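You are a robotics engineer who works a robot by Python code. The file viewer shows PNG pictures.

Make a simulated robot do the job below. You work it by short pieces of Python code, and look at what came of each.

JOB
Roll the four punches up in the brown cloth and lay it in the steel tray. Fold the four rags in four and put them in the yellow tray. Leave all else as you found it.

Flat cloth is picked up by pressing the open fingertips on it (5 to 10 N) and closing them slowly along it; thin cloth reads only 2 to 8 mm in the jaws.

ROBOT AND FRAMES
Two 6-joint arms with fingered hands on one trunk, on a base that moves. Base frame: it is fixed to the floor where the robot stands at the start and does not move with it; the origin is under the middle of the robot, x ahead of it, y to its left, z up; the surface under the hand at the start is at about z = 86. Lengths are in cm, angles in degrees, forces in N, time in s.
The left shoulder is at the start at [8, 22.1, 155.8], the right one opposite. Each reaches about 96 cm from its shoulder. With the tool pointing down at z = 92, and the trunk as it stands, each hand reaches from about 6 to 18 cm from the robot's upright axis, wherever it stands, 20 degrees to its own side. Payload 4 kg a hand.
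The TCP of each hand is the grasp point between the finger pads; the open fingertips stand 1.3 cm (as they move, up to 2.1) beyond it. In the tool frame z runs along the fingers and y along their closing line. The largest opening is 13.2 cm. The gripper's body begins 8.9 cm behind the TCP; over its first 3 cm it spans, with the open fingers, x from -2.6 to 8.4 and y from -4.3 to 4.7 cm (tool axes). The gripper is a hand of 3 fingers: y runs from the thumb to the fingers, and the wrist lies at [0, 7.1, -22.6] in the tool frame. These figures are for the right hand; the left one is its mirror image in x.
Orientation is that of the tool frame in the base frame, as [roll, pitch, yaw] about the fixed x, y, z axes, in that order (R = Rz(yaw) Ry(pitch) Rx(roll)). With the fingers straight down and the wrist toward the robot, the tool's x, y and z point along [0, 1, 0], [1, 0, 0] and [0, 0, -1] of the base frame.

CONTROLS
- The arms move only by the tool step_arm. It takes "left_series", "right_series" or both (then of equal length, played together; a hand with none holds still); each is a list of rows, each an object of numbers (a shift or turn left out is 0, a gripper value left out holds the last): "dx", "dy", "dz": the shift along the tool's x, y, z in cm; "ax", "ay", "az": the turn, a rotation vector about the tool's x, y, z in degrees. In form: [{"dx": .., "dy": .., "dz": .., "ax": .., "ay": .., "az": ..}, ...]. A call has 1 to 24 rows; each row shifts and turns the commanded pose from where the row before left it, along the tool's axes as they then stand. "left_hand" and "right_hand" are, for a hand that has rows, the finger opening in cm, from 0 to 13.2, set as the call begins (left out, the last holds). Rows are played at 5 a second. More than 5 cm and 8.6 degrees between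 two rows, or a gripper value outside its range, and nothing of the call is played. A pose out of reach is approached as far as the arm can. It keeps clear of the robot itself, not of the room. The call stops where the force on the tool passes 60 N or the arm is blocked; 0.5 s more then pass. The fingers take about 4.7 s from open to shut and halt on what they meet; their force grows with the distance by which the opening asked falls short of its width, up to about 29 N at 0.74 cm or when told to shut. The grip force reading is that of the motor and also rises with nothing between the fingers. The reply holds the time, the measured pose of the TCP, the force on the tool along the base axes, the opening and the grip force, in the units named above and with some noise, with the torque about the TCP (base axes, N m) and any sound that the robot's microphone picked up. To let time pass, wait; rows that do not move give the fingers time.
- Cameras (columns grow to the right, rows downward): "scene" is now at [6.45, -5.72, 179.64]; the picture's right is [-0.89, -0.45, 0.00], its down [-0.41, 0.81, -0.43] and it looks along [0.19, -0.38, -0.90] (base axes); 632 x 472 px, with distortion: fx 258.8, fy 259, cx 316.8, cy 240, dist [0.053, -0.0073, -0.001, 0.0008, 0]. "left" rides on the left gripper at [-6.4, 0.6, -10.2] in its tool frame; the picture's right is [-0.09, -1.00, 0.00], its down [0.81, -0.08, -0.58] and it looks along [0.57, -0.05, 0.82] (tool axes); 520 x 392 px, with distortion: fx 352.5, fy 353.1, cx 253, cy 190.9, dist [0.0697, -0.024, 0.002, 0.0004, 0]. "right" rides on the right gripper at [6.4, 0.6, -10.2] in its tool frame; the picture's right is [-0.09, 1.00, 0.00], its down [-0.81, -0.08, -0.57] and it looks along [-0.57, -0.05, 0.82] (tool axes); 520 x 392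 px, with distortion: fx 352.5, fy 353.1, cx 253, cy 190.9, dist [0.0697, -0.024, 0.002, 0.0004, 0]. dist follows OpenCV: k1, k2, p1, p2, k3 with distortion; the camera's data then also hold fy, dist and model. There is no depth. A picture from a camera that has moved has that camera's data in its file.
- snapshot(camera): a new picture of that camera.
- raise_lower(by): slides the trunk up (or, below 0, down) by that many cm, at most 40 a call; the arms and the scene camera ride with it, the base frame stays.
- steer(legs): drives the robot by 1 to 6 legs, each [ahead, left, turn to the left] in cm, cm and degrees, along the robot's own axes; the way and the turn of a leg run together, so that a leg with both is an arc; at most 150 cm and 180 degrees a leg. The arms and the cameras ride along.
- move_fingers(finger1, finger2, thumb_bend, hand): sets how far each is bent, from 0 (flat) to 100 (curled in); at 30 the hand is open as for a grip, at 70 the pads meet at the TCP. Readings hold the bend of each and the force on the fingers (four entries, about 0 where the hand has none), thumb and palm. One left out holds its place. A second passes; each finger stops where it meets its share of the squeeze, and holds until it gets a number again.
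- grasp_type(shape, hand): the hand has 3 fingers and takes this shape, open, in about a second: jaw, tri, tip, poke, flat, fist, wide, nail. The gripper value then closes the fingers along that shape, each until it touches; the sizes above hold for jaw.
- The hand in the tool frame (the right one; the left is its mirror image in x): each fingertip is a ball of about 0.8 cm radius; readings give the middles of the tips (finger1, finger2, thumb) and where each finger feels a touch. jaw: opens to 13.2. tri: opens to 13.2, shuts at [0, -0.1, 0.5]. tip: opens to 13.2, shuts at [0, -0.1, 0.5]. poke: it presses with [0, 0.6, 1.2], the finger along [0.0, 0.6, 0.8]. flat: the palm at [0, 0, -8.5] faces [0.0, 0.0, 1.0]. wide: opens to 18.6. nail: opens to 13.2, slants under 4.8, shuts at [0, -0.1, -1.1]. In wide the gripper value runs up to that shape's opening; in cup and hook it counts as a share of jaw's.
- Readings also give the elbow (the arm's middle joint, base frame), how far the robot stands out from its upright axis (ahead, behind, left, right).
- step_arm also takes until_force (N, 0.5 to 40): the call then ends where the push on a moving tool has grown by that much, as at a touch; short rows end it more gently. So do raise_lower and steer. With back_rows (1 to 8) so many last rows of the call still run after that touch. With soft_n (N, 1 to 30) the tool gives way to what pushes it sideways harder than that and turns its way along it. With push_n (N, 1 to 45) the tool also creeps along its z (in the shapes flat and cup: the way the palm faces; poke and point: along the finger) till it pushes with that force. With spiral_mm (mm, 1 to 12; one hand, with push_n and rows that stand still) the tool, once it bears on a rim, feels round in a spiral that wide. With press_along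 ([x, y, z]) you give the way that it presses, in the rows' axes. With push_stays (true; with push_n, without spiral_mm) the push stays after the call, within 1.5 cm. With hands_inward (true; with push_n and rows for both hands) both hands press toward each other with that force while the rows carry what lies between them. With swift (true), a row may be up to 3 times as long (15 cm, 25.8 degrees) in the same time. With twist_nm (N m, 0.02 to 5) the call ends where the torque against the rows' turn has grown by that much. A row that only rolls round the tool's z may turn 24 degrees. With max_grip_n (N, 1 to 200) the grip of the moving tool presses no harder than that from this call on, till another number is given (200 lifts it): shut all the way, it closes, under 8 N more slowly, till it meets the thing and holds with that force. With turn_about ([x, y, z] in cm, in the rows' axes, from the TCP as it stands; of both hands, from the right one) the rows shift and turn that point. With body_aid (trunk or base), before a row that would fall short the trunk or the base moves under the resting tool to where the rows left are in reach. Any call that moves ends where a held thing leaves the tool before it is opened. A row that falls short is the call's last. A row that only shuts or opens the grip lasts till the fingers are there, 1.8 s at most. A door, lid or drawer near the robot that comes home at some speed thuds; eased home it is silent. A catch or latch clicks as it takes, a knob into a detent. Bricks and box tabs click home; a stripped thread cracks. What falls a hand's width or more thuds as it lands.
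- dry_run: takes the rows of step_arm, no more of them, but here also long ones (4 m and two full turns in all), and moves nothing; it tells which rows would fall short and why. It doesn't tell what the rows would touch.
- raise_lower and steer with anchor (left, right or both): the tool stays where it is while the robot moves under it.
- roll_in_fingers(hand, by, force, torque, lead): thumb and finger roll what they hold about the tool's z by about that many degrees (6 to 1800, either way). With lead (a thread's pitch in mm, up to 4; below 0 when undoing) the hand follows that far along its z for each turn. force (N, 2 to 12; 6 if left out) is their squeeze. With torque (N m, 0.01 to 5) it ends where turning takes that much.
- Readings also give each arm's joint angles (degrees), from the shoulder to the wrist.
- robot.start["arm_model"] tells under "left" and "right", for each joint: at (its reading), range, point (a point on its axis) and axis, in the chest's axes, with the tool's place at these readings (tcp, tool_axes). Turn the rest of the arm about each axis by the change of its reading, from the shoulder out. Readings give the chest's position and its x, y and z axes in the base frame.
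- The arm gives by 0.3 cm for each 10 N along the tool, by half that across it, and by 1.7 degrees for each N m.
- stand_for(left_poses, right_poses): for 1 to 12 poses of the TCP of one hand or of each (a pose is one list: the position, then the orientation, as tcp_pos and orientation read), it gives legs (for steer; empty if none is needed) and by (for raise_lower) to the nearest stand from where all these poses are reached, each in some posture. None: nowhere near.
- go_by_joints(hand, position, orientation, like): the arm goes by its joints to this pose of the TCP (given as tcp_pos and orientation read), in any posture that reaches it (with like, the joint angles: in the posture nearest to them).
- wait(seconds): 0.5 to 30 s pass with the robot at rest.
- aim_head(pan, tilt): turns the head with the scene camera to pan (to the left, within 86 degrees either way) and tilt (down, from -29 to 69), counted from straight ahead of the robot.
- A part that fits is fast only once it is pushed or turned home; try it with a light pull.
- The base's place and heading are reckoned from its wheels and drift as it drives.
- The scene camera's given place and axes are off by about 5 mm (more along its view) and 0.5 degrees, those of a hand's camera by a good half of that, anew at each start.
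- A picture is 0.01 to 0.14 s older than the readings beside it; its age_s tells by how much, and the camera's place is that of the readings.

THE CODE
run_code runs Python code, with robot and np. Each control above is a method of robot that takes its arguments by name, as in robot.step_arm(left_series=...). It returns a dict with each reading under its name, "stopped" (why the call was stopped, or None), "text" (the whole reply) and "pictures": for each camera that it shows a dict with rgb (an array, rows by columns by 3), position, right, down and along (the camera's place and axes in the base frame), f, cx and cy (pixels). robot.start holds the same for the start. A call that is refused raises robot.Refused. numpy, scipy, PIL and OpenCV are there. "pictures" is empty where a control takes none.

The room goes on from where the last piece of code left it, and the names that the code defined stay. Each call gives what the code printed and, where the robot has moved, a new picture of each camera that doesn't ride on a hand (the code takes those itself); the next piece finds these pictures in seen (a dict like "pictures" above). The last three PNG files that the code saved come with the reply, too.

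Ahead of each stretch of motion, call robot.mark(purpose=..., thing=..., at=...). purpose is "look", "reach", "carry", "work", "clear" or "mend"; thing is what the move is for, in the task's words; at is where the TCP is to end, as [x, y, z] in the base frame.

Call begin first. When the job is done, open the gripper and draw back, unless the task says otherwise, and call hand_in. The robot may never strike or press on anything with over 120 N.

Request:
begin()

```text
The code runs in /workdir/runs/start0.
t: 0.0
left_tcp_pos: [56.69, -1.94, 96.92]
left_orientation: [-179.9, 0.0, 90.0]
left_contact_force: [0.0, 0.0, 0.0]
left_ft_torque: [0.0, 0.0, 0.0]
left_finger_gap: 13.19
left_grip_force: 0.0
left_shape: jaw
left_bend: [30.0, 30.0, 30.0]
left_finger forces: [0.1, 0.0, 0.0, 0.0, 0.0, 0.0]
left_fingertips: [[-1.19, 7.36, 0.51], [1.2, 7.4, 0.51], [-0.02, -7.49, 0.39]]
left_joint angles: [-23.4, 41.1, 0.0, 37.6, 16.3, -115.3, 25.5]
left_elbow: [33.3, 11.2, 130.1]
right_tcp_pos: [60.04, -22.16, 94.23]
right_orientation: [-179.9, 0.0, 90.0]
right_contact_force: [0.0, 0.0, 0.0]
right_ft_torque: [0.0, 0.0, 0.0]
right_finger_gap: 13.19
right_grip_force: 0.0
right_shape: jaw
right_bend: [30.0, 30.0, 30.0]
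right_finger forces: [0.0, 0.1, 0.0, 0.1, 0.0, 0.1]
right_fingertips: [[1.17, 7.4, 0.4], [-1.23, 7.44, 0.49], [0.04, -7.48, 0.41]]
right_joint angles: [0.0, 38.8, 0.0, 37.2, 0.0, -115.9, 0.0]
right_elbow: [34.5, -22.1, 129.0]
trunk travel left (down, up): [-81.1, 2.9]
robot x, y, heading: [0.25, 0.25, 0.2]
stands out: [73.0, 29.0, 31.0, 29.0]
chest position: [0.54, -0.11, 155.83]
chest axes: [[1.0, 0.0, -0.0035], [0.0, 1.0, 0.0007], [0.0035, -0.0007, 1.0]]
head pan, tilt: [-63.3, 64.6]
at 0 s; pictures: scene
```

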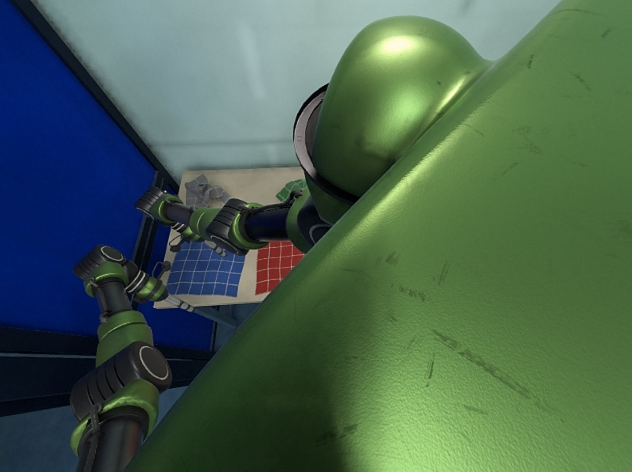

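```python
from PIL import Image
import json
for k,v in robot.start.items():
    if k!='pictures': print(k, v if k!='text' else '')
for c in ['left','right','scene']:
    r=robot.snapshot(camera=c)
    p=r['pictures'][c]
    print(c,{k:v for k,v in p.items() if k!='rgb'})
    Image.fromarray(p['rgb']).resize((p['rgb'].shape[1]*2,p['rgb'].shape[0]*2),Image.LANCZOS).save(f'{c}.png')
```

```text
stopped None
text 
t 0.0
left_tcp_pos [56.69, -1.94, 96.92]
left_orientation [-179.9, 0.0, 90.0]
left_contact_force [0.0, 0.0, 0.0]
left_ft_torque [0.0, 0.0, 0.0]
left_finger_gap 13.19
left_grip_force 0.0
left_shape jaw
left_bend [30.0, 30.0, 30.0]
left_finger forces [0.1, 0.0, 0.0, 0.0, 0.0, 0.0]
left_fingertips [[-1.19, 7.36, 0.51], [1.2, 7.4, 0.51], [-0.02, -7.49, 0.39]]
left_joint angles [-23.4, 41.1, 0.0, 37.6, 16.3, -115.3, 25.5]
left_elbow [33.3, 11.2, 130.1]
right_tcp_pos [60.04, -22.16, 94.23]
right_orientation [-179.9, 0.0, 90.0]
right_contact_force [0.0, 0.0, 0.0]
right_ft_torque [0.0, 0.0, 0.0]
right_finger_gap 13.19
right_grip_force 0.0
right_shape jaw
right_bend [30.0, 30.0, 30.0]
right_finger forces [0.0, 0.1, 0.0, 0.1, 0.0, 0.1]
right_fingertips [[1.17, 7.4, 0.4], [-1.23, 7.44, 0.49], [0.04, -7.48, 0.41]]
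right_joint angles [0.0, 38.8, 0.0, 37.2, 0.0, -115.9, 0.0]
right_elbow [34.5, -22.1, 129.0]
trunk travel left (down, up) [-81.1, 2.9]
robot x, y, heading [0.25, 0.25, 0.2]
stands out [73.0, 29.0, 31.0, 29.0]
chest position [0.54, -0.11, 155.83]
chest axes [[1.0, 0.0, -0.0035], [0.0, 1.0, 0.0007], [0.0035, -0.0007, 1.0]]
head pan, tilt [-63.3, 64.6]
arm_model {'left': {'at': [-23.39, 41.15, 0.0, 37.6, 16.35, -115.32, 25.51], 'range': [[-107.0, 107.0], [-66.0, 124.0], [0.0, 0.0], [2.0, 147.0], [-164.0, 164.0], [-115.0, 115.0], [-172.0, 172.0]], 'point': [[7.42, 22.2, 10.39], [7.46, 22.19, 0.02], [14.28, 19.25, -8.42], [32.82, 11.24, -25.62], [42.01, 7.27, -31.44], [62.96, -1.79, -35.9], [58.49, -1.79, -41.29]], 'axis': [[-0.0035, 0.0007, 1.0], [-0.397, -0.9178, -0.0007], [0.0, 0.0, 0.0], [-0.397, -0.9178, -0.0007], [-0.9008, 0.3895, 0.1917], [-0.3315, -0.9023, 0.2755], [0.6386, 0.0003, 0.7695]], 'slides': [False, False, False, False, False, False, False], 'tcp': [56.01, -1.8, -58.5], 'tool_axes': [[0.0002, 1.0, -0.0005], [1.0, -0.0002, 0.0054], [0.0054, -0.0005, -1.0]]}, 'right': {'at': [0.01, 38.81, 0.0, 37.18, -0.01, -115.87, 0.0], 'range': [[-107.0, 107.0], [-66.0, 124.0], [0.0, 0.0], [2.0, 147.0], [-164.0, 164.0], [-115.0, 115.0], [-172.0, 172.0]], 'point': [[7.42, -21.97, 10.42], [7.46, -21.97, 0.06], [14.54, -21.98, -8.69], [34.01, -22.0, -26.69], [43.73, -22.01, -32.99], [66.32, -22.01, -38.54], [61.85, -22.02, -43.93]], 'axis': [[0.0035, -0.0007, -1.0], [-0.0002, -1.0, 0.0007], [0.0, 0.0, 0.0], [-0.0002, -1.0, 0.0007], [0.9711, -0.0004, -0.2386], [-0.0002, -1.0, 0.0008], [-0.6384, -0.0005, -0.7697]], 'slides': [False, False, False, False, False, False, False], 'tcp': [59.38, -22.03, -61.14], 'tool_axes': [[0.0002, 1.0, -0.0008], [1.0, -0.0002, 0.0057], [0.0057, -0.0008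, -1.0]]}}
left {'position': array([ 57.23,  -8.36, 107.06]), 'right': array([-0.9957, -0.092 ,  0.0024]), 'down': array([-0.0739,  0.8142,  0.5758]), 'along': array([-0.055 ,  0.5733, -0.8175]), 'f': 352.5, 'cx': 253.0, 'cy': 190.9, 'fy': 353.1, 'dist': array([ 0.0697, -0.024 ,  0.002 ,  0.0004,  0.    ]), 'model': 'radial', 'age_s': 0.048}
right {'position': array([ 60.55, -15.77, 104.41]), 'right': array([ 0.9956, -0.0934, -0.0022]), 'down': array([-0.0751, -0.8148,  0.5749]), 'along': array([-0.0556, -0.5722, -0.8183]), 'f': 352.5, 'cx': 253.0, 'cy': 190.9, 'fy': 353.1, 'dist': array([ 0.0697, -0.024 ,  0.002 ,  0.0004,  0.    ]), 'model': 'radial', 'age_s': 0.022}
scene {'position': array([  6.45,  -5.72, 179.64]), 'right': array([-0.8932, -0.4497,  0.0028]), 'down': array([-0.4077,  0.8073, -0.4267]), 'along': array([ 0.1896, -0.3823, -0.9044]), 'f': 258.8, 'cx': 316.8, 'cy': 240.0, 'fy': 259.0, 'dist': array([ 0.053 , -0.0073, -0.001 ,  0.0008,  0.    ]), 'model': 'radial', 'age_s': 0.028}
at 0 s; pictures: left.png, right.png, scene.png
```

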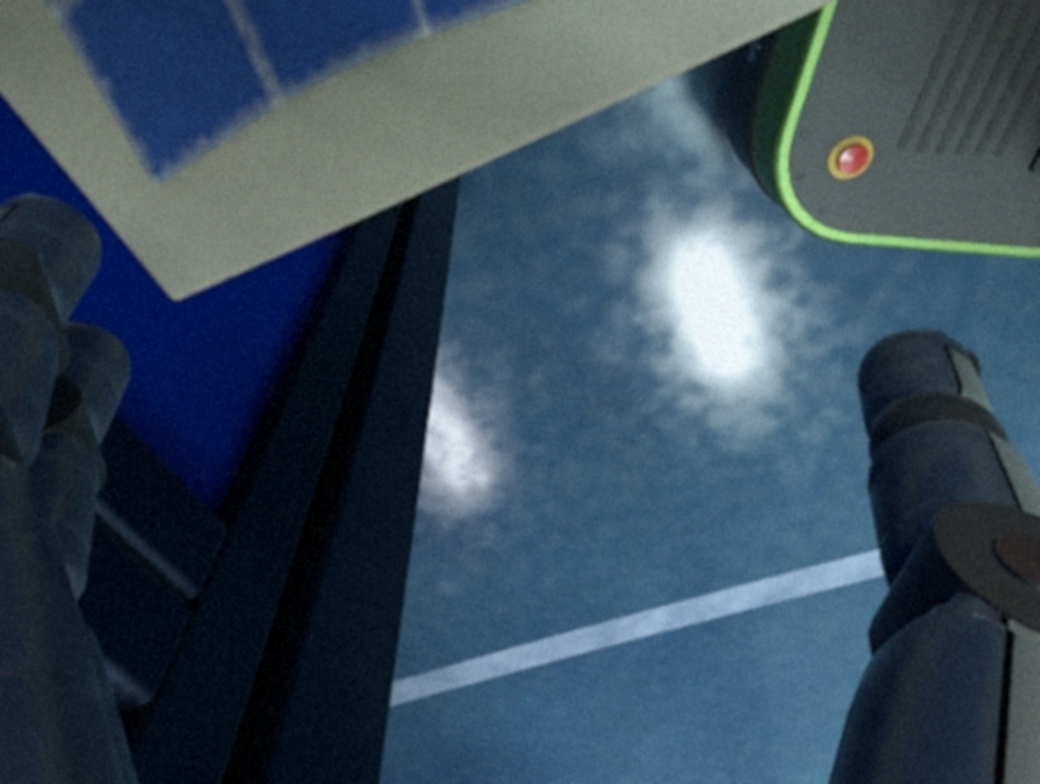

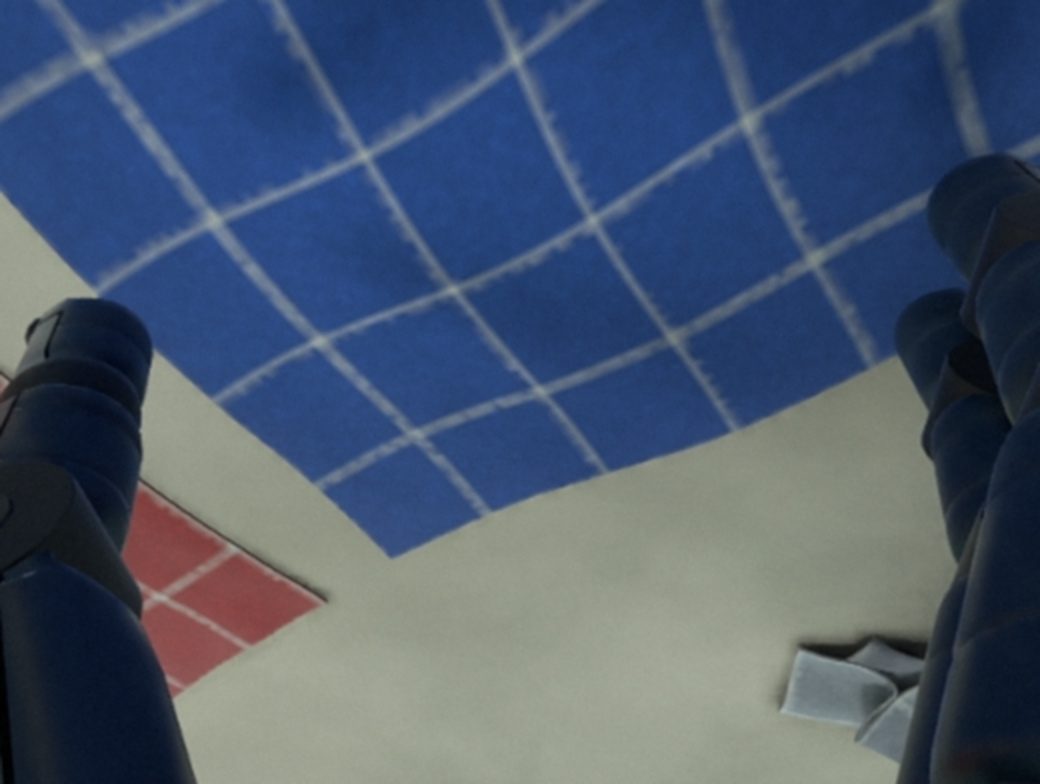

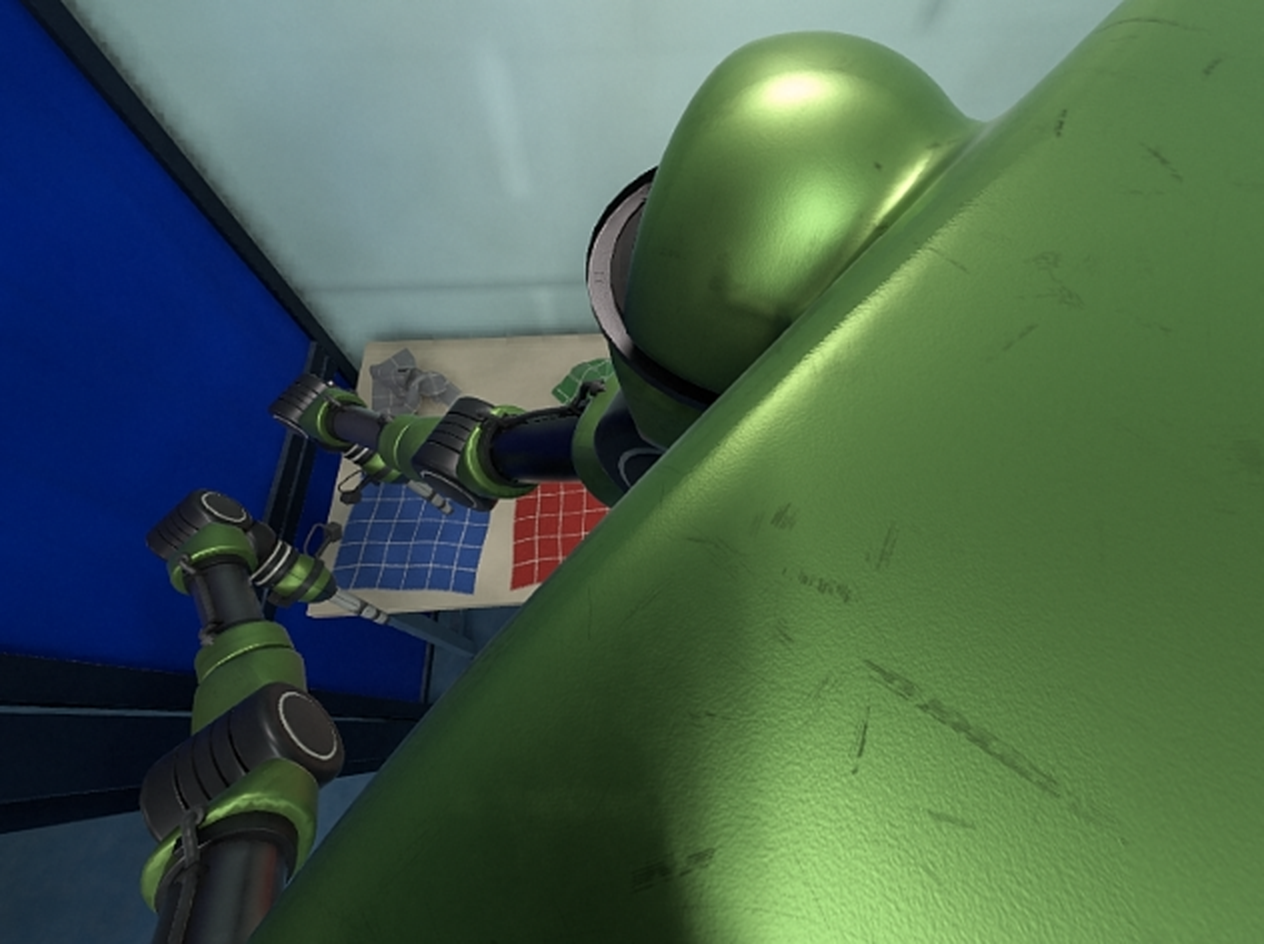

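```python
import cv2
from scipy.spatial.transform import Rotation as Rot
from PIL import ImageDraw
np.set_printoptions(precision=2,suppress=True,linewidth=160)
def K(p): return np.array([[p['f'],0,p['cx']],[0,p.get('fy',p['f']),p['cy']],[0,0,1.]])
def ray(p,uv):
    uv=np.array(uv,float).reshape(-1,1,2)
    n=cv2.undistortPoints(uv,K(p),np.array(p['dist'],float)).reshape(-1,2)
    d=n[:,:1]*np.array(p['right'])+n[:,1:]*np.array(p['down'])+np.array(p['along'])
    return d/np.linalg.norm(d,axis=1,keepdims=True)
def onz(p,uv,z=86.):
    d=ray(p,uv); o=np.array(p['position'],float)
    r=o+d*((z-o[2])/d[:,2:3])
    return r[0] if np.ndim(uv)==1 else r
def proj(p,X):
    X=np.array(X,float).reshape(-1,3)-np.array(p['position'])
    c=np.stack([X@np.array(p['right']),X@np.array(p['down']),X@np.array(p['along'])],1)
    x=c[:,0]/c[:,2];y=c[:,1]/c[:,2];r2=x*x+y*y
    k1,k2,p1,p2,k3=p['dist']
    s=1+k1*r2+k2*r2*r2+k3*r2**3
    xd=x*s+2*p1*x*y+p2*(r2+2*x*x); yd=y*s+p1*(r2+2*y*y)+2*p2*x*y
    uv=np.stack([xd*p['f']+p['cx'],yd*p.get('fy',p['f'])+p['cy']],1)
    uv[(c[:,2]<=0)|(r2>3.5)]=-1e4
    return uv
def tri(obs):
    A=np.zeros((3,3));b=np.zeros(3)
    for p,uv in obs:
        d=ray(p,uv)[0];M=np.eye(3)-np.outer(d,d);A+=M;b+=M@np.array(p['position'])
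    X=np.linalg.solve(A,b)
    return X,[float(np.linalg.norm(np.cross(X-np.array(p['position']),ray(p,uv)[0]))) for p,uv in obs]
def snap(c): return robot.snapshot(camera=c)['pictures'][c]
def save(p,name,s=2,crop=None,gain=1.0):
    a=p['rgb'] if isinstance(p,dict) else p
    if gain!=1: a=np.clip(255*(a/255.)**(1/gain),0,255).astype(np.uint8)
    im=Image.fromarray(a)
    if crop: im=im.crop(crop)
    im.resize((int(im.width*s),int(im.height*s)),Image.LANCZOS).save(name)
def topmap(p,xr,yr,z=86.,s=6,name='map.png',grid=10):
    # picture up = +x, left = +y
    xs=np.arange(xr[1],xr[0],-1/s); ys=np.arange(yr[1],yr[0],-1/s)
    Y,X=np.meshgrid(ys,xs)
    uv=proj(p,np.stack([X.ravel(),Y.ravel(),np.full(X.size,z)],1)).reshape(X.shape+(2,)).astype(np.float32)
    a=cv2.remap(p['rgb'],uv[...,0],uv[...,1],cv2.INTER_CUBIC)
    im=Image.fromarray(a);d=ImageDraw.Draw(im,'RGBA')
    if grid:
        for x in np.arange(np.ceil(xr[0]/grid)*grid,xr[1],grid):
            d.line([(0,(xr[1]-x)*s),(im.width,(xr[1]-x)*s)],fill=(255,255,0,70));d.text((2,(xr[1]-x)*s),f'{x:.0f}',fill=(255,255,0))
        for y in np.arange(np.ceil(yr[0]/grid)*grid,yr[1],grid):
            d.line([((yr[1]-y)*s,0),((yr[1]-y)*s,im.height)],fill=(255,255,0,70));d.text(((yr[1]-y)*s+2,2),f'{y:.0f}',fill=(255,255,0))
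    if name: im.save(name)
    return im
S0=snap('scene');L0=snap('left');R0=snap('right')
topmap(S0,(-40,120),(-120,40),s=6)
print(onz(S0,[[153.5,307.5],[183,171],[258,302],[300,167]]))
print(onz(L0,[[88,150],[410,1],[0,46]]))
print(tri([(S0,[153.5,307.5]),(L0,[88,150])]))
```

```text
[[ 65.27   3.72  86.  ]
 [ 95.   -48.73  86.  ]
 [ 33.84 -13.92  86.  ]
 [ 49.6  -74.87  86.  ]]
[[67.07  4.08 86.  ]
 [48.79 -6.37 86.  ]
 [70.62 -2.08 86.  ]]
(array([66.57,  4.03, 85.33]), [0.7700920014791774, 0.770092001479161])
at 0 s; pictures: map.png
```

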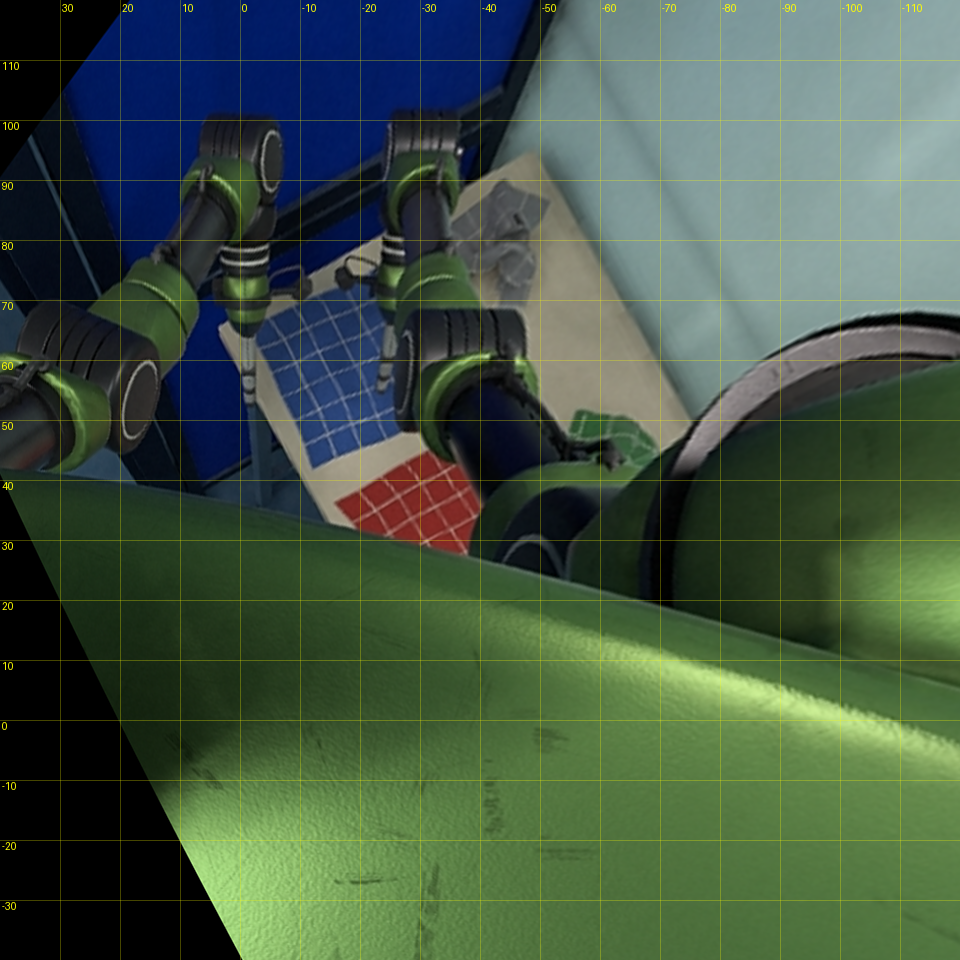

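```python
robot.mark(purpose="look",thing="the bench with rags, punches and trays",at=[60,-22,94])
r=robot.aim_head(pan=-86,tilt=35)
print(r['text'][:200])
S1=snap('scene');save(S1,'s1.png')
```

```text
t: 1.3
left_tcp_pos: [56.7, -1.9, 96.89]
left_orientation: [-179.8, -0.1, 90.0]
left_contact_force: [-0.4, 0.2, 0.2]
left_ft_torque: [-0.02, -0.08, 0.0]
left_finger_gap: 13.19
left_grip_force: 0.0
lef
at 1 s; pictures: scene, s1.png
```

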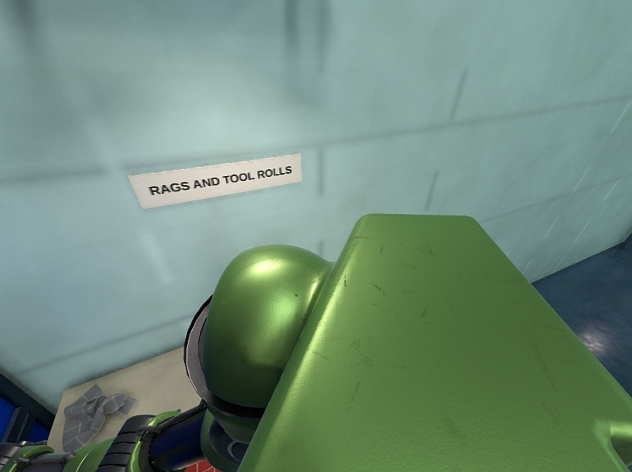

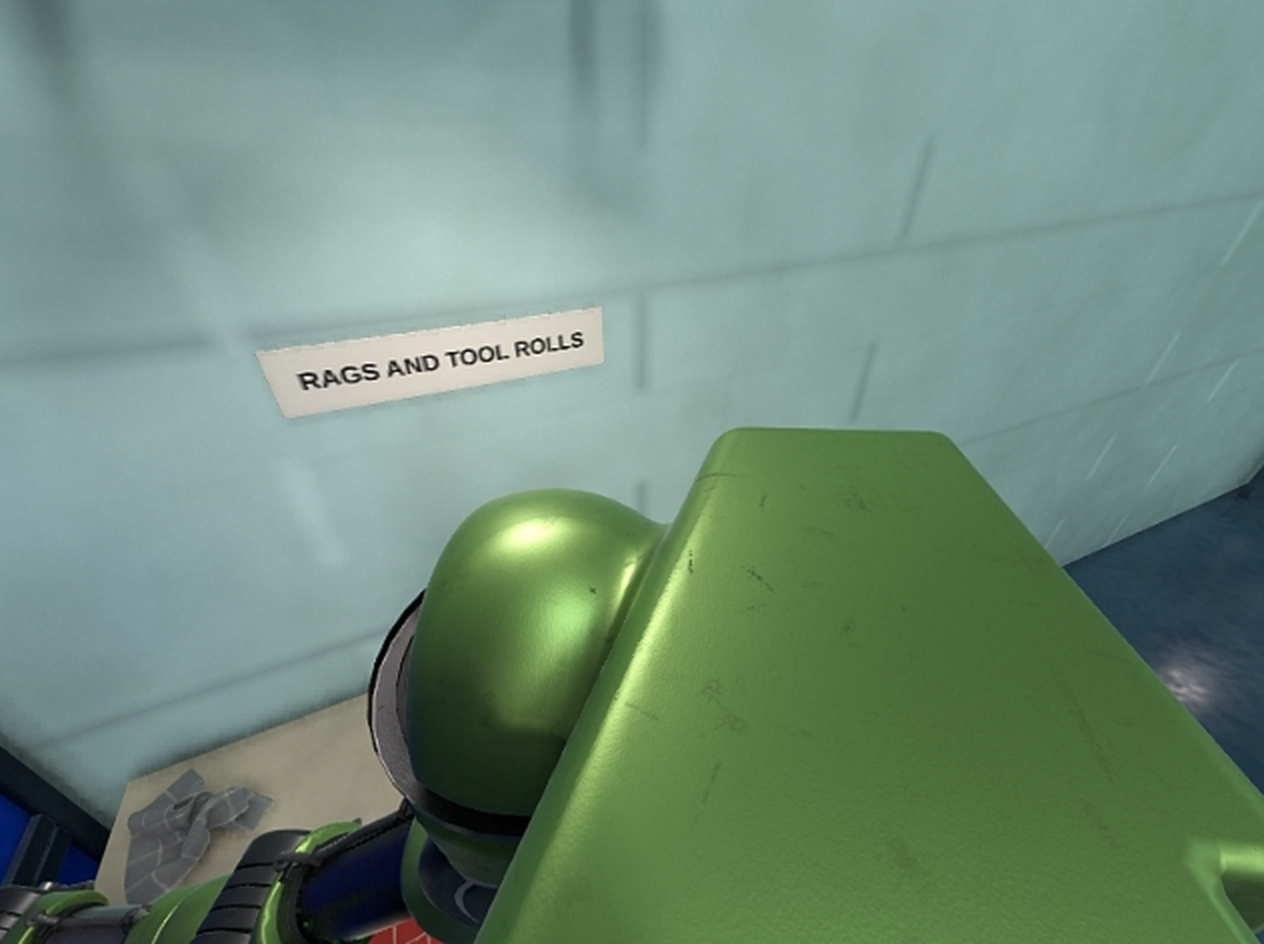

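```python
from scipy.optimize import least_squares
AM=robot.start['arm_model']
def _rot(ax,deg):
    a=np.radians(deg);x,y,z=ax;c=np.cos(a);s=np.sin(a);C=1-c
    return np.array([[c+x*x*C,x*y*C-z*s,x*z*C+y*s],[y*x*C+z*s,c+y*y*C,y*z*C-x*s],[z*x*C-y*s,z*y*C+x*s,c+z*z*C]])
AMn={h:dict(at=np.array(AM[h]['at']),pt=np.array(AM[h]['point']),ax=np.array([np.array(a)/(np.linalg.norm(a) or 1) for a in AM[h]['axis']]),rg=np.array(AM[h]['range']),tcp=np.array(AM[h]['tcp']),R=np.array(AM[h]['tool_axes']).T) for h in AM}
def fk(h,q,pts=False):
    m=AMn[h];R=np.eye(3);t=np.zeros(3);P=[];A=[]
    for i in range(7):
        P.append(R@m['pt'][i]+t);A.append(R@m['ax'][i])
        if i==2: continue
        Ri=_rot(m['ax'][i],q[i]-m['at'][i]); ti=m['pt'][i]-Ri@m['pt'][i]
        t=R@ti+t;R=R@Ri
    if pts: return R@m['tcp']+t,R@m['R'],np.array(P),np.array(A)
    return R@m['tcp']+t,R@m['R']
IDX=[0,1,3,4,5,6]
def ik(h,p,R,q0,iters=60):
    m=AMn[h];q=np.array(q0,float).copy()
    for it in range(iters):
        pp,RR,P,A=fk(h,q,True)
        e=np.r_[p-pp,Rot.from_matrix(R@RR.T).as_rotvec()*30]
        if np.linalg.norm(e)<0.02: break
        J=np.array([np.r_[np.cross(A[i],pp-P[i]),A[i]*30] for i in IDX]).T
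        dq=np.degrees(J.T@np.linalg.solve(J@J.T+0.5*np.eye(6),e))
        mx=np.abs(dq).max()
        if mx>20: dq*=20/mx
        q[IDX]+=dq; q=np.clip(q,m['rg'][:,0],m['rg'][:,1])
    pp,RR=fk(h,q)
    return q,float(np.linalg.norm(np.r_[p-pp,Rot.from_matrix(R@RR.T).as_rotvec()*30]))
def margin(h,q):
    m=AMn[h];return min(min(q[i]-m['rg'][i,0],m['rg'][i,1]-q[i]) for i in IDX)
for h in ['left','right']:
    p,R,P,A=fk(h,AMn[h]['at'],True)
    print(h,[ (R.T@(P[i]-p)) for i in (5,6)],R.T@A[6])
for z in (20,30,40):
    print(z,onz(L0,[[400,112],[519,127],[415,1],[390,85]],z))
print('floor',onz(L0,[[196,391],[519,391],[519,130],[230,90],[196,346],[440,281]],0))
topmap(L0,(-60,120),(-60,160),z=0,s=4)
```

```text
left [array([  0.  ,   7.07, -22.56]), array([  0.  ,   2.57, -17.2 ])] [ 0.    0.64 -0.77]
right [array([  0.  ,   7.07, -22.56]), array([ -0.  ,   2.57, -17.2 ])] [-0.   -0.64  0.77]
20 [[ 15.87  24.44  20.  ]
 [-15.85  26.02  20.  ]
 [ 21.28  -0.22  20.  ]
 [ 20.66  17.82  20.  ]]
30 [[20.62 20.68 30.  ]
 [-7.45 22.07 30.  ]
 [25.41 -1.16 30.  ]
 [24.86 14.82 30.  ]]
40 [[25.37 16.91 40.  ]
 [ 0.94 18.12 40.  ]
 [29.54 -2.09 40.  ]
 [29.06 11.81 40.  ]]
floor [[  70.46  214.4     0.  ]
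 [-115.82  192.94    0.  ]
 [ -33.18   34.93   -0.  ]
 [  60.58   29.55    0.  ]
 [  70.72  168.48    0.  ]
 [ -36.68  107.53    0.  ]]
at 1 s; pictures: map.png
```

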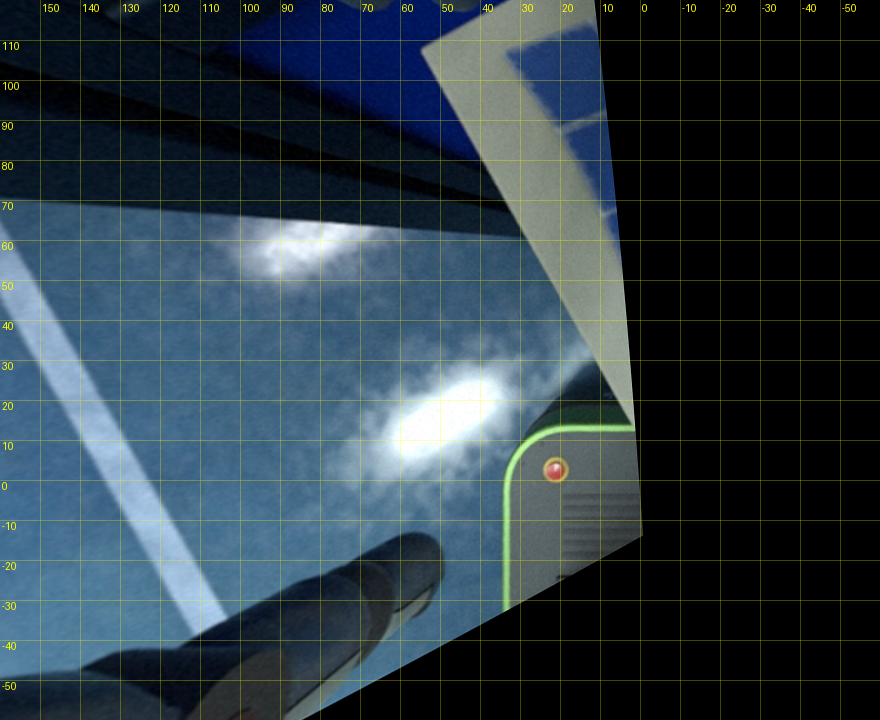

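```python
print('post foot',onz(S0,[215,350],0))
n_=np.array([0.49,-0.872,0]);u_=np.array([0.872,0.49,0])
for uv in [(128,176),(301,154),(215,180)]:
    d=ray(S1,uv)[0];o=S1['position'];t=(92-o@n_)/(d@n_);X=o+t*d;print('sign',X,X@u_)
def Rdown(psi,tilt=0,tilt_dir=None):
    # tool y (thumb->fingers) points to heading psi; z down; optional lean of z toward heading tilt_dir
    a=np.radians(psi);y=np.array([np.cos(a),np.sin(a),0]);z=np.array([0,0,-1.]);x=np.cross(y,z)
    R=np.stack([x,y,z],1)
    if tilt:
        b=np.radians(tilt_dir);ax=np.array([np.sin(b),-np.cos(b),0]);R=_rot(ax,tilt)@R
    return R
def ikbest(h,p,R,seeds=None):
    best=None
    for s in seeds or [AMn[h]['at'],[0,0,0,80,0,-60,90],[0,0,0,80,0,-60,-90],[0,0,0,80,60,-60,120],[0,0,0,80,-60,-60,-120]]:
        q,e=ik(h,p,R,s)
        if e<0.1 and (best is None or margin(h,q)>margin(h,best)): best=q
    return best
for dzc in (0,-10):
  print('trunk',dzc)
  for x in (30,40,50,60,70,80):
    for y in (-25,0):
        row=[]
        for psi in range(-180,180,30):
            q=ikbest('right',np.array([x,y,87-155.8-dzc]),Rdown(psi))
            row.append('  - ' if q is None else f'{margin("right",q):4.0f}')
        print(x,y,' '.join(row))
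```

```text
post foot [66.97 15.84  0.  ]
sign [ 58.83 -72.45 156.84] 15.795760497123432
sign [ 15.89 -96.58 156.86] -33.47022629197022
sign [ 40.75 -82.61 152.47] -4.94407830244304
trunk 0
30 -25   10   37   36   18    4   -    -    -    10   27   39   35
30 0   51   19   21   51   32   15    2   -    -     2   15   33
40 -25    2   49   39   20    6   -    -    -    10   27   47   35
40 0   45   -    35   47   28   12    2   -     0    9   23   42
50 -25   -    45   43   25   11    3    1    5   14   29   48   34
50 0   36   -    43   46   30   18   13   14   14   19   32   50
60 -25   -    46   49   32   -    -    -    -    -    37   51   37
60 0   34    6   42   24   -    -    -    -    -    -    -    35
70 -25   -    -    -    -    -    -    -    -    -    -    -    - 
70 0   -    -    -    -    -    -    -    -    -    -    -    - 
80 -25   -    -    -    -    -    -    -    -    -    -    -    - 
80 0   -    -    -    -    -    -    -    -    -    -    -    - 
trunk -10
30 -25    6   23   24    5   -    -    -    -    -    14   24   22
30 0   32   14   15   32   20    1   -    -    -    -     2   20
40 -25    0   33   27    7   -    -    -    -    -    14   34   27
40 0   36   -    27   34   15   -    -    -    -    -    10   28
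50 -25   -    35   29   11   -    -    -    -    -    16   34   26
50 0   28   -    34   33   15    0   -    -    -     2   18   36
60 -25   -    35   35   18    5   -    -    -     7   22   39   27
60 0   23    2   41   36   21   13   -    -    -    16   28   44
70 -25   -    39   39   -    -    -    -    -    -    -    42   32
70 0   24   10   30   -    -    -    -    -    -    -    -    21
80 -25   -    -    -    -    -    -    -    -    -    -    -    - 
80 0   -    -    -    -    -    -    -    -    -    -    -    -
at 1 s; pictures: none, as the robot has not moved
```

```python
def inter(p1,uv1,p2,uv2):
    a=p1['position'][:2];b=p2['position'][:2];d1=ray(p1,uv1)[0][:2];d2=ray(p2,uv2)[0][:2]
    t=np.linalg.solve(np.c_[d1,-d2],b-a);return a+t[0]*d1
print(inter(S0,[2,415],L0,[210,220]),inter(S0,[2,328],L0,[110,260]),inter(S0,[2,415],L0,[110,260]),inter(S0,[2,328],L0,[210,220]))
ST=dict(robot.start)
def upd(r):
    global ST
    for k,v in r.items():
        if k not in('pictures',): ST[k]=v
    return r
def pose(h): return np.array(ST[h+'_tcp_pos'],float),Rot.from_euler('xyz',ST[h+'_orientation'],degrees=True).as_matrix()
def eul(R): return [float(v) for v in Rot.from_matrix(R).as_euler('xyz',degrees=True)]
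def chest(): return np.array(ST['chest position'],float),np.array(ST['chest axes'],float).T
def rows_from(poses,start):
    rows=[];p0,R0_=start
    for p,R in poses:
        d=R0_.T@(np.array(p)-p0);a=np.degrees(Rot.from_matrix(R0_.T@R).as_rotvec())
        rows.append(dict(dx=float(d[0]),dy=float(d[1]),dz=float(d[2]),ax=float(a[0]),ay=float(a[1]),az=float(a[2])))
        p0,R0_=np.array(p,float),R
    return rows
def dense(start,wps,smooth=True):
    # polyline through way poses, corners rounded
    P=[np.array(start[0],float)]+[np.array(w[0],float) for w in wps];Rs=[start[1]]
    for w in wps: Rs.append(w[1] if w[1] is not None else Rs[-1])
    out=[(P[0],Rs[0])]
    for i in range(len(P)-1):
        rv=Rot.from_matrix(Rs[i].T@Rs[i+1]).as_rotvec()
        n=int(max(np.linalg.norm(P[i+1]-P[i])/0.25,np.degrees(np.linalg.norm(rv))/0.45,1))+1
        for k in range(1,n+1): out.append((P[i]+(P[i+1]-P[i])*k/n,Rs[i]@Rot.from_rotvec(rv*k/n).as_matrix()))
    return out
def arclen(D,step,astep):
    s=[0]
    for a,b in zip(D[:-1],D[1:]):
        s.append(s[-1]+max(np.linalg.norm(b[0]-a[0])/step,np.degrees(np.linalg.norm(Rot.from_matrix(a[1].T@b[1]).as_rotvec()))/astep,1e-6))
    return np.array(s)
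def resample(D,s,n):
    out=[]
    for t in np.linspace(0,s[-1],n+1)[1:]:
        i=min(max(np.searchsorted(s,t),1),len(s)-1);f=(t-s[i-1])/(s[i]-s[i-1])
        a,b=D[i-1],D[i];out.append((a[0]+f*(b[0]-a[0]),a[1]@Rot.from_rotvec(f*Rot.from_matrix(a[1].T@b[1]).as_rotvec()).as_matrix()))
    return out
def plan(left=None,right=None,step=4.5,astep=8.0,starts=None):
    W={h:w for h,w in(('left',left),('right',right)) if w is not None}
    st={h:(starts or {}).get(h) or pose(h) for h in W}
    D={h:dense(st[h],W[h]) for h in W};S={h:arclen(D[h],step,astep) for h in W}
    n=max(1,max(int(np.ceil(S[h][-1])) for h in W))
    return {h:resample(D[h],S[h],n) for h in W},st
def check(PL,verbose=True,dz=0,q0=None):
    c,C=chest();c=c+[0,0,dz];res={}
    for h,ps in PL.items():
        q=np.array((q0 or {}).get(h,ST[h+'_joint angles']),float);mm=1e9;me=0;mj=0
        for p,R in ps:
            qn,e=ik(h,C.T@(p-c),C.T@R,q);mj=max(mj,np.abs(qn-q).max());q=qn;mm=min(mm,margin(h,q));me=max(me,e)
        if verbose: print(h,'rows',len(ps),'min margin %.0f err %.2f maxjump %.0f'%(mm,me,mj),'end q',np.round(q))
        res[h]=(mm,me,q)
    return res
def show(r=None):
    s='t=%.1f stop=%s'%(ST['t'],ST.get('stopped'))
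    for h in('left','right'):
        s+='\n %s %s %s F%s gap %.2f grip %.1f'%(h,ST[h+'_tcp_pos'],ST[h+'_orientation'],ST[h+'_contact_force'],ST[h+'_finger_gap'],ST[h+'_grip_force'])
    print(s)
def play(PL,st,gap=None,quiet=False,**kw):
    RW={h:rows_from(PL[h],st[h]) for h in PL};n=len(next(iter(RW.values())))
    k=int(np.ceil(n/24));m=int(np.ceil(n/k))
    for i in range(0,n,m):
        a={h+'_series':RW[h][i:i+m] for h in RW}
        if gap and i==0:
            for h in gap: a[h+'_hand']=gap[h]
        r=upd(robot.step_arm(**a,**kw))
        if r['stopped']: break
    if not quiet: show()
    return r
def go(left=None,right=None,step=4.5,astep=8.0,gap=None,quiet=False,force=False,**kw):
    PL,st=plan(left,right,step,astep)
    res=check(PL,verbose=False)
    if not force and any(v[1]>0.8 for v in res.values()):
        check(PL);raise RuntimeError('path not reachable')
    return play(PL,st,gap,quiet,**kw)
upd(robot.snapshot(camera='left'))
WL=[([44,2,106],Rdown(25)),([32,18,112],Rdown(55)),([28,36,114],Rdown(90))]
WR=[([54,-24,106],Rdown(-20)),([28,-38,114],Rdown(-90))]
PL,st=plan(WL,WR);check(PL)
print(robot.dry_run(left_series=rows_from(PL['left'],st['left']),right_series=rows_from(PL['right'],st['right']))['text'])
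```

```text
[60.88 31.16] [67.99 16.69] [79.68 43.9 ] [59.25 13.51]
left rows 13 min margin 0 err 26.38 maxjump 22 end q [  54.   -0.    0.  136.   67. -115.   94.]
right rows 13 min margin 0 err 27.67 maxjump 18 end q [  57.    2.    0.  134.   68. -115.   93.]
left hand would fall short: row 1, 2, 3, 4, 5, 6, 7, 8, 9, 12, 13 (row 1: joint 5 at its end (1 is at the shoulder); short by 4.2 cm and 6.0 degrees; no clear posture reaches the last pose from here; it does with the base 0.0 cm ahead and 30.0 to the left; with body_aid the robot looks for a place from which the rows are in reach)
right hand would fall short: row 1, 2, 3, 4, 5, 6, 7, 8, 9, 10, 11 (row 1: joint 5 at its end (1 is at the shoulder); short by 4.0 cm and 6.0 degrees; no clear posture reaches the last pose from here; it does with the base 0.0 cm ahead and -30.0 to the left; with body_aid the robot looks for a place from which the rows are in reach)
left fingertips at the last pose, as now bent (base frame): [[29.0, 43.5, 113.6], [26.6, 43.5, 113.6], [27.8, 28.6, 113.7]]
right fingertips at the last pose, as now bent (base frame): [[29.0, -45.3, 113.6], [26.6, -45.3, 113.5], [27.8, -30.4, 113.6]]
at 1 s; pictures: scene
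```

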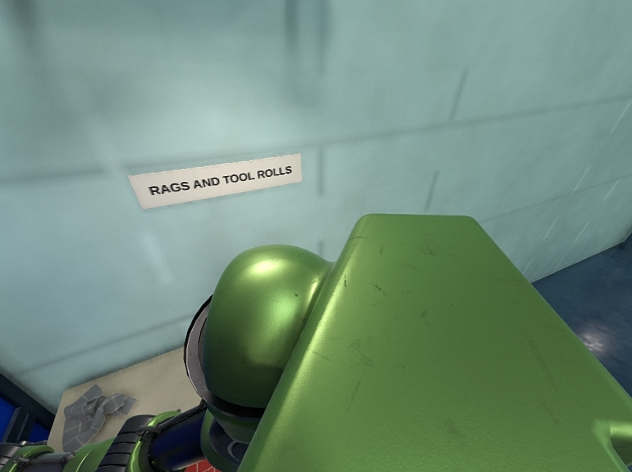

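```python
for z in (100,110,120):
  for x,y in ((30,-35),(40,-35),(50,-35),(40,-15),(50,-15)):
        row=[]
        for psi in range(-180,1,20):
            q=ikbest('right',np.array([x,y,z-155.8]),Rdown(psi))
            row.append('  - ' if q is None else f'{margin("right",q):4.0f}')
        print(z,x,y,' '.join(row))
def jpath(h,p,R,n=12,q0=None,seed=None):
    c,C=chest();q0=np.array(ST[h+'_joint angles'] if q0 is None else q0,float)
    q1=ikbest(h,C.T@(np.array(p,float)-c),C.T@R,seeds=seed)
    assert q1 is not None
    pa,Ra=fk(h,q0);p0,R0_=pose(h);off=p0-(C@pa+c)
    W=[]
    for t in np.linspace(0,1,n+1)[1:]:
        pp,RR=fk(h,q0+(q1-q0)*t);W.append((C@pp+c+off*(1-t),C@RR))
    return W,q1
for h,p,R in(('left',[34,34,108],Rdown(115)),('right',[34,-36,108],Rdown(-115))):
    W,q1=jpath(h,p,R);print(h,q1)
    for w in W: print(w[0],w[1][:,2],w[0]+w[1]@[0,7.1,-22.6],w[0]+w[1]@[0,7.4,1.3],w[0]+w[1]@[0,-7.4,1.3])
```

```text
100 30 -35   20   22   19    6   -    -    -    -    -    - 
100 40 -35   21   32   25   12    0   -    -    -    -    - 
100 50 -35   14   36   30   18    7   -    -    -    -    - 
100 40 -15    9    3   28   30   21    8   -    -    -    - 
100 50 -15    4    6   29   34   22   10   -    -    -    - 
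110 30 -35    5    8    5   -    -    -    -    -    -    - 
110 40 -35   15   19   11   -    -    -    -    -    -    - 
110 50 -35   10   27   17    6   -    -    -    -    -    - 
110 40 -15    5    1   14   17    8   -    -    -    -    - 
110 50 -15    2    3   23   20    9   -    -    -    -    - 
120 30 -35   -    -    -    -    -    -    -    -    -    - 
120 40 -35    7    6   -    -    -    -    -    -    -    - 
120 50 -35    6   12    4   -    -    -    -    -    -    - 
120 40 -15    2   -     4    3   -    -    -    -    -    - 
120 50 -15   -     1   13    6   -    -    -    -    -    - 
Traceback (most recent call last):
  File "code7", line 19, in <module>
    W,q1=jpath(h,p,R);print(h,q1)
         ~~~~~^^^^^^^
  File "code7", line 12, in jpath
    assert q1 is not None
           ^^^^^^^^^^^^^^
AssertionError
at 1 s; pictures: none, as the robot has not moved
```

```python
JW={}
for h,p,R in(('left',[38,32,108],Rdown(115,20,0)),('right',[38,-36,108],Rdown(-115,20,0))):
    W,q1=jpath(h,p,R);print(h,q1);JW[h]=W
    for w in W: print(w[0],w[1][:,2],w[0]+w[1]@[0,7.1,-22.6],w[0]+w[1]@[0,7.4,1.3],w[0]+w[1]@[0,-7.4,1.3])
```

```text
left [  39.98  -17.63    0.    129.52   52.86 -102.31   84.86]
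[57.89  2.29 96.04] [ 0.04 -0.01 -1.  ] [ 63.94   3.81 118.89] [65.23  3.56 95.02] [50.66  0.99 94.45]
[58.42  6.59 95.47] [ 0.08 -0.02 -1.  ] [ 63.31   9.48 118.47] [65.46  9.1  94.67] [51.59  4.03 93.68]
[58.3  10.84 95.22] [ 0.11 -0.02 -0.99] [ 61.87  14.91 118.28] [64.82 14.51 94.57] [52.07  7.1  93.3 ]
[57.54 14.92 95.31] [ 0.14 -0.02 -0.99] [ 59.7   19.99 118.34] [63.35 19.65 94.72] [52.11 10.13 93.31]
[56.21 18.72 95.72] [ 0.17 -0.02 -0.99] [ 56.87  24.6  118.66] [61.14 24.36 95.14] [51.72 13.03 93.73]
[54.37 22.16 96.47] [ 0.2  -0.02 -0.98] [ 53.47  28.65 119.23] [58.3  28.53 95.82] [50.95 15.74 94.56]
[52.11 25.14 97.55] [ 0.22 -0.01 -0.98] [ 49.6   32.07 120.07] [54.95 32.06 96.77] [49.84 18.2  95.8 ]
[49.52 27.63 98.97] [ 0.24 -0.01 -0.97] [ 45.38  34.8  121.17] [51.23 34.88 97.99] [48.45 20.35 97.43]
[ 46.71  29.57 100.73] [ 0.27 -0.01 -0.96] [ 40.94  36.8  122.54] [47.28 36.95 99.49] [46.83 22.16 99.47]
[ 43.79  30.94 102.83] [ 0.29 -0.   -0.96] [ 36.39  38.07 124.17] [ 43.25  38.27 101.28] [ 45.07  23.59 101.89]
[ 40.85  31.74 105.25] [ 0.31 -0.   -0.95] [ 31.85  38.6  126.06] [ 39.28  38.84 103.35] [ 43.23  24.64 104.69]
[ 38.  32. 108.] [ 0.34 -0.   -0.94] [ 27.45  38.43 128.21] [ 35.51  38.71 105.71] [ 41.38  25.29 107.85]
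right [  46.2   -13.21    0.    125.91   54.48 -107.44   82.01]
[ 59.88 -24.83  93.68] [ 0.06 -0.   -1.  ] [ 65.43 -26.   116.68] [ 67.23 -26.15  92.85] [ 52.69 -23.52  91.92]
[ 59.27 -27.44  93.47] [ 0.11 -0.01 -0.99] [ 63.28 -29.59 116.71] [ 66.3  -30.05  93.01] [ 52.54 -24.86  91.34]
[ 58.23 -29.89  93.57] [ 0.16 -0.03 -0.99] [ 60.69 -32.87 116.94] [ 64.7  -33.71  93.4 ] [ 52.17 -26.14  91.18]
[ 56.8  -32.11  93.99] [ 0.19 -0.04 -0.98] [ 57.73 -35.79 117.38] [ 62.5  -37.01  93.99] [ 51.6  -27.33  91.45]
[ 55.01 -34.05  94.72] [ 0.22 -0.06 -0.97] [ 54.43 -38.29 118.01] [ 59.77 -39.86  94.77] [ 50.82 -28.38  92.13]
[ 52.93 -35.63  95.74] [ 0.24 -0.06 -0.97] [ 50.86 -40.36 118.86] [ 56.63 -42.17  95.73] [ 49.84 -29.25  93.22]
[ 50.62 -36.81  97.06] [ 0.25 -0.07 -0.97] [ 47.08 -41.94 119.91] [ 53.19 -43.86  96.88] [ 48.7  -29.93  94.72]
[ 48.14 -37.56  98.67] [ 0.27 -0.07 -0.96] [ 43.16 -43.04 121.17] [ 49.57 -44.92  98.22] [ 47.41 -30.36  96.61]
[ 45.57 -37.85 100.57] [ 0.28 -0.06 -0.96] [ 39.17 -43.63 122.63] [ 45.88 -45.31  99.75] [ 46.   -30.54  98.89]
[ 42.99 -37.69 102.76] [ 0.3  -0.04 -0.95] [ 35.18 -43.72 124.29] [ 42.25 -45.06 101.5 ] [ 44.5  -30.43 101.54]
[ 40.44 -37.06 105.24] [ 0.32 -0.02 -0.95] [ 31.25 -43.32 126.16] [ 38.76 -44.17 103.48] [ 42.95 -30.02 104.53]
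[ 38. -36. 108.] [ 0.34 -0.   -0.94] [ 27.45 -42.43 128.21] [ 35.51 -42.71 105.71] [ 41.38 -29.29 107.85]
at 1 s; pictures: none, as the robot has not moved
```

```python
WL=[([50,-1,101],Rdown(30,25,-15)),([42,12,106],Rdown(80,25,-5)),([38,32,108],Rdown(115,20,0))]
WR=[([55,-25,100],Rdown(-25,25,0)),([46,-32,105],Rdown(-80,25,0)),([38,-36,108],Rdown(-115,20,0))]
PL,st=plan(WL,WR);check(PL)
for w in PL['left']: print(w[0],w[0]+w[1]@[0,7.1,-22.6],w[0]+w[1]@[0,7.4,1.3],w[0]+w[1]@[0,-7.4,1.3])
for w in PL['right']: print(w[0],w[0]+w[1]@[0,7.1,-22.6],w[0]+w[1]@[0,7.4,1.3],w[0]+w[1]@[0,-7.4,1.3])
print(robot.dry_run(left_series=rows_from(PL['left'],st['left']),right_series=rows_from(PL['right'],st['right']))['text'])
```

```text
left rows 16 min margin 0 err 1.49 maxjump 18 end q [  40.  -18.    0.  130.   53. -102.   85.]
right rows 16 min margin 0 err 4.02 maxjump 18 end q [  46.  -13.    0.  126.   54. -107.   82.]
[55.35 -1.75 97.74] [ 60.65  -0.1  120.77] [62.79 -1.03 96.98] [48.11 -2.58 95.9 ]
[54.01 -1.56 98.55] [ 57.29   1.55 121.81] [61.38 -0.1  98.32] [47.06 -3.21 96.23]
[52.67 -1.38 99.37] [ 53.77   2.99 122.63] [59.85  0.84 99.61] [46.13 -3.83 96.62]
[ 51.34  -1.19 100.19] [ 50.15   4.19 123.22] [ 58.21   1.77 100.85] [45.31 -4.42 97.08]
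[ 50.  -1. 101.] [ 46.47   5.15 123.61] [ 56.46   2.69 102.03] [44.59 -4.97 97.61]
[ 48.73   1.06 101.79] [ 44.56   7.76 124.13] [ 54.68   5.58 102.58] [43.86 -3.72 98.65]
[ 47.47   3.12 102.58] [ 42.6   10.27 124.63] [ 52.8    8.39 103.1 ] [43.23 -2.38 99.72]
[ 46.2    5.17 103.37] [ 40.58  12.67 125.13] [ 50.82  11.09 103.59] [ 42.68  -0.95 100.81]
[ 44.94   7.23 104.16] [ 38.52  14.97 125.61] [ 48.76  13.69 104.06] [ 42.21   0.6  101.92]
[ 43.67   9.28 104.96] [ 36.43  17.14 126.1 ] [ 46.64  16.17 104.51] [ 41.8    2.26 103.05]
[ 42.41  11.34 105.75] [ 34.33  19.19 126.59] [ 44.48  18.52 104.95] [ 41.43   4.05 104.18]
[ 41.42  14.9  106.29] [ 32.72  22.62 126.93] [ 42.57  22.24 105.16] [ 41.34   7.49 105.06]
[ 40.56  19.18 106.72] [ 31.35  26.67 127.22] [ 40.79  26.54 105.26] [ 41.36  11.76 105.79]
[ 39.71  23.45 107.15] [ 30.01  30.65 127.52] [ 39.01  30.72 105.38] [ 41.39  16.16 106.5 ]
[ 38.85  27.73 107.57] [ 28.71  34.57 127.85] [ 37.24  34.77 105.53] [ 41.4   20.67 107.19]
[ 38.  32. 108.] [ 27.45  38.43 128.21] [ 35.51  38.71 105.71] [ 41.38  25.29 107.85]
[ 58.92 -22.79  95.51] [ 63.81 -23.85 118.67] [ 66.38 -23.48  94.91] [ 51.71 -22.06  93.53]
[ 57.8  -23.42  96.8 ] [ 60.31 -25.33 120.28] [ 65.18 -24.82  96.88] [ 50.91 -21.97  94.16]
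[ 56.68 -24.06  98.08] [ 56.71 -26.58 121.64] [ 63.85 -26.16  98.83] [ 50.25 -21.9   94.85]
[ 55.55 -24.69  99.37] [ 53.08 -27.59 122.75] [ 62.39 -27.48 100.73] [ 49.7  -21.87  95.59]
[ 54.35 -25.51 100.36] [ 50.43 -28.95 123.47] [ 60.77 -29.09 101.92] [ 49.03 -21.92  96.45]
[ 53.06 -26.51 101.08] [ 48.66 -30.76 123.96] [ 58.98 -30.94 102.4 ] [ 48.25 -22.07  97.39]
[ 51.78 -27.5  101.79] [ 46.8  -32.5  124.41] [ 57.1  -32.71 102.83] [ 47.56 -22.3   98.39]
[ 50.5 -28.5 102.5] [ 44.86 -34.14 124.81] [ 55.12 -34.38 103.23] [ 46.96 -22.63  99.42]
[ 49.21 -29.5  103.22] [ 42.84 -35.68 125.18] [ 53.07 -35.94 103.58] [ 46.45 -23.07 100.49]
[ 47.93 -30.5  103.93] [ 40.76 -37.1  125.53] [ 50.96 -37.37 103.91] [ 45.99 -23.63 101.59]
[ 46.64 -31.5  104.64] [ 38.64 -38.39 125.85] [ 48.8  -38.68 104.22] [ 45.58 -24.32 102.71]
[ 45.11 -32.45 105.33] [ 36.43 -39.45 126.24] [ 46.36 -39.81 104.49] [ 44.94 -25.09 103.81]
[ 43.33 -33.33 106.  ] [ 34.17 -40.3  126.71] [ 43.63 -40.74 104.76] [ 44.06 -25.95 104.85]
[ 41.55 -34.22 106.67] [ 31.91 -41.08 127.19] [ 40.9  -41.53 105.05] [ 43.19 -26.93 105.88]
[ 39.78 -35.11 107.33] [ 29.67 -41.79 127.69] [ 38.19 -42.19 105.36] [ 42.3  -28.05 106.88]
[ 38. -36. 108.] [ 27.45 -42.43 128.21] [ 35.51 -42.71 105.71] [ 41.38 -29.29 107.85]
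left hand would fall short: row 1, 2, 3, 4, 5, 6, 7, 8, 9, 10, 15, 16 (row 1: joint 5 at its end (1 is at the shoulder); short by 1.5 cm and 7.0 degrees; another posture of the arm reaches the last pose; with body_aid the robot looks for a place from which the rows are in reach)
right hand would fall short: row 1, 2, 3, 4, 5, 6, 7, 8, 9, 10, 11, 12, 13, 14, 16 (row 1: joint 5 at its end (1 is at the shoulder); short by 1.8 cm and 7.0 degrees; another posture of the arm reaches the last pose; with body_aid the robot looks for a place from which the rows are in reach)
left fingertips at the last pose, as now bent (base frame): [[36.1, 39.3, 106.9], [34.0, 38.3, 106.2], [40.9, 25.3, 108.8]]
right fingertips at the last pose, as now bent (base frame): [[36.1, -43.1, 106.9], [34.0, -42.1, 106.2], [40.9, -29.1, 108.8]]
at 1 s; pictures: scene
```

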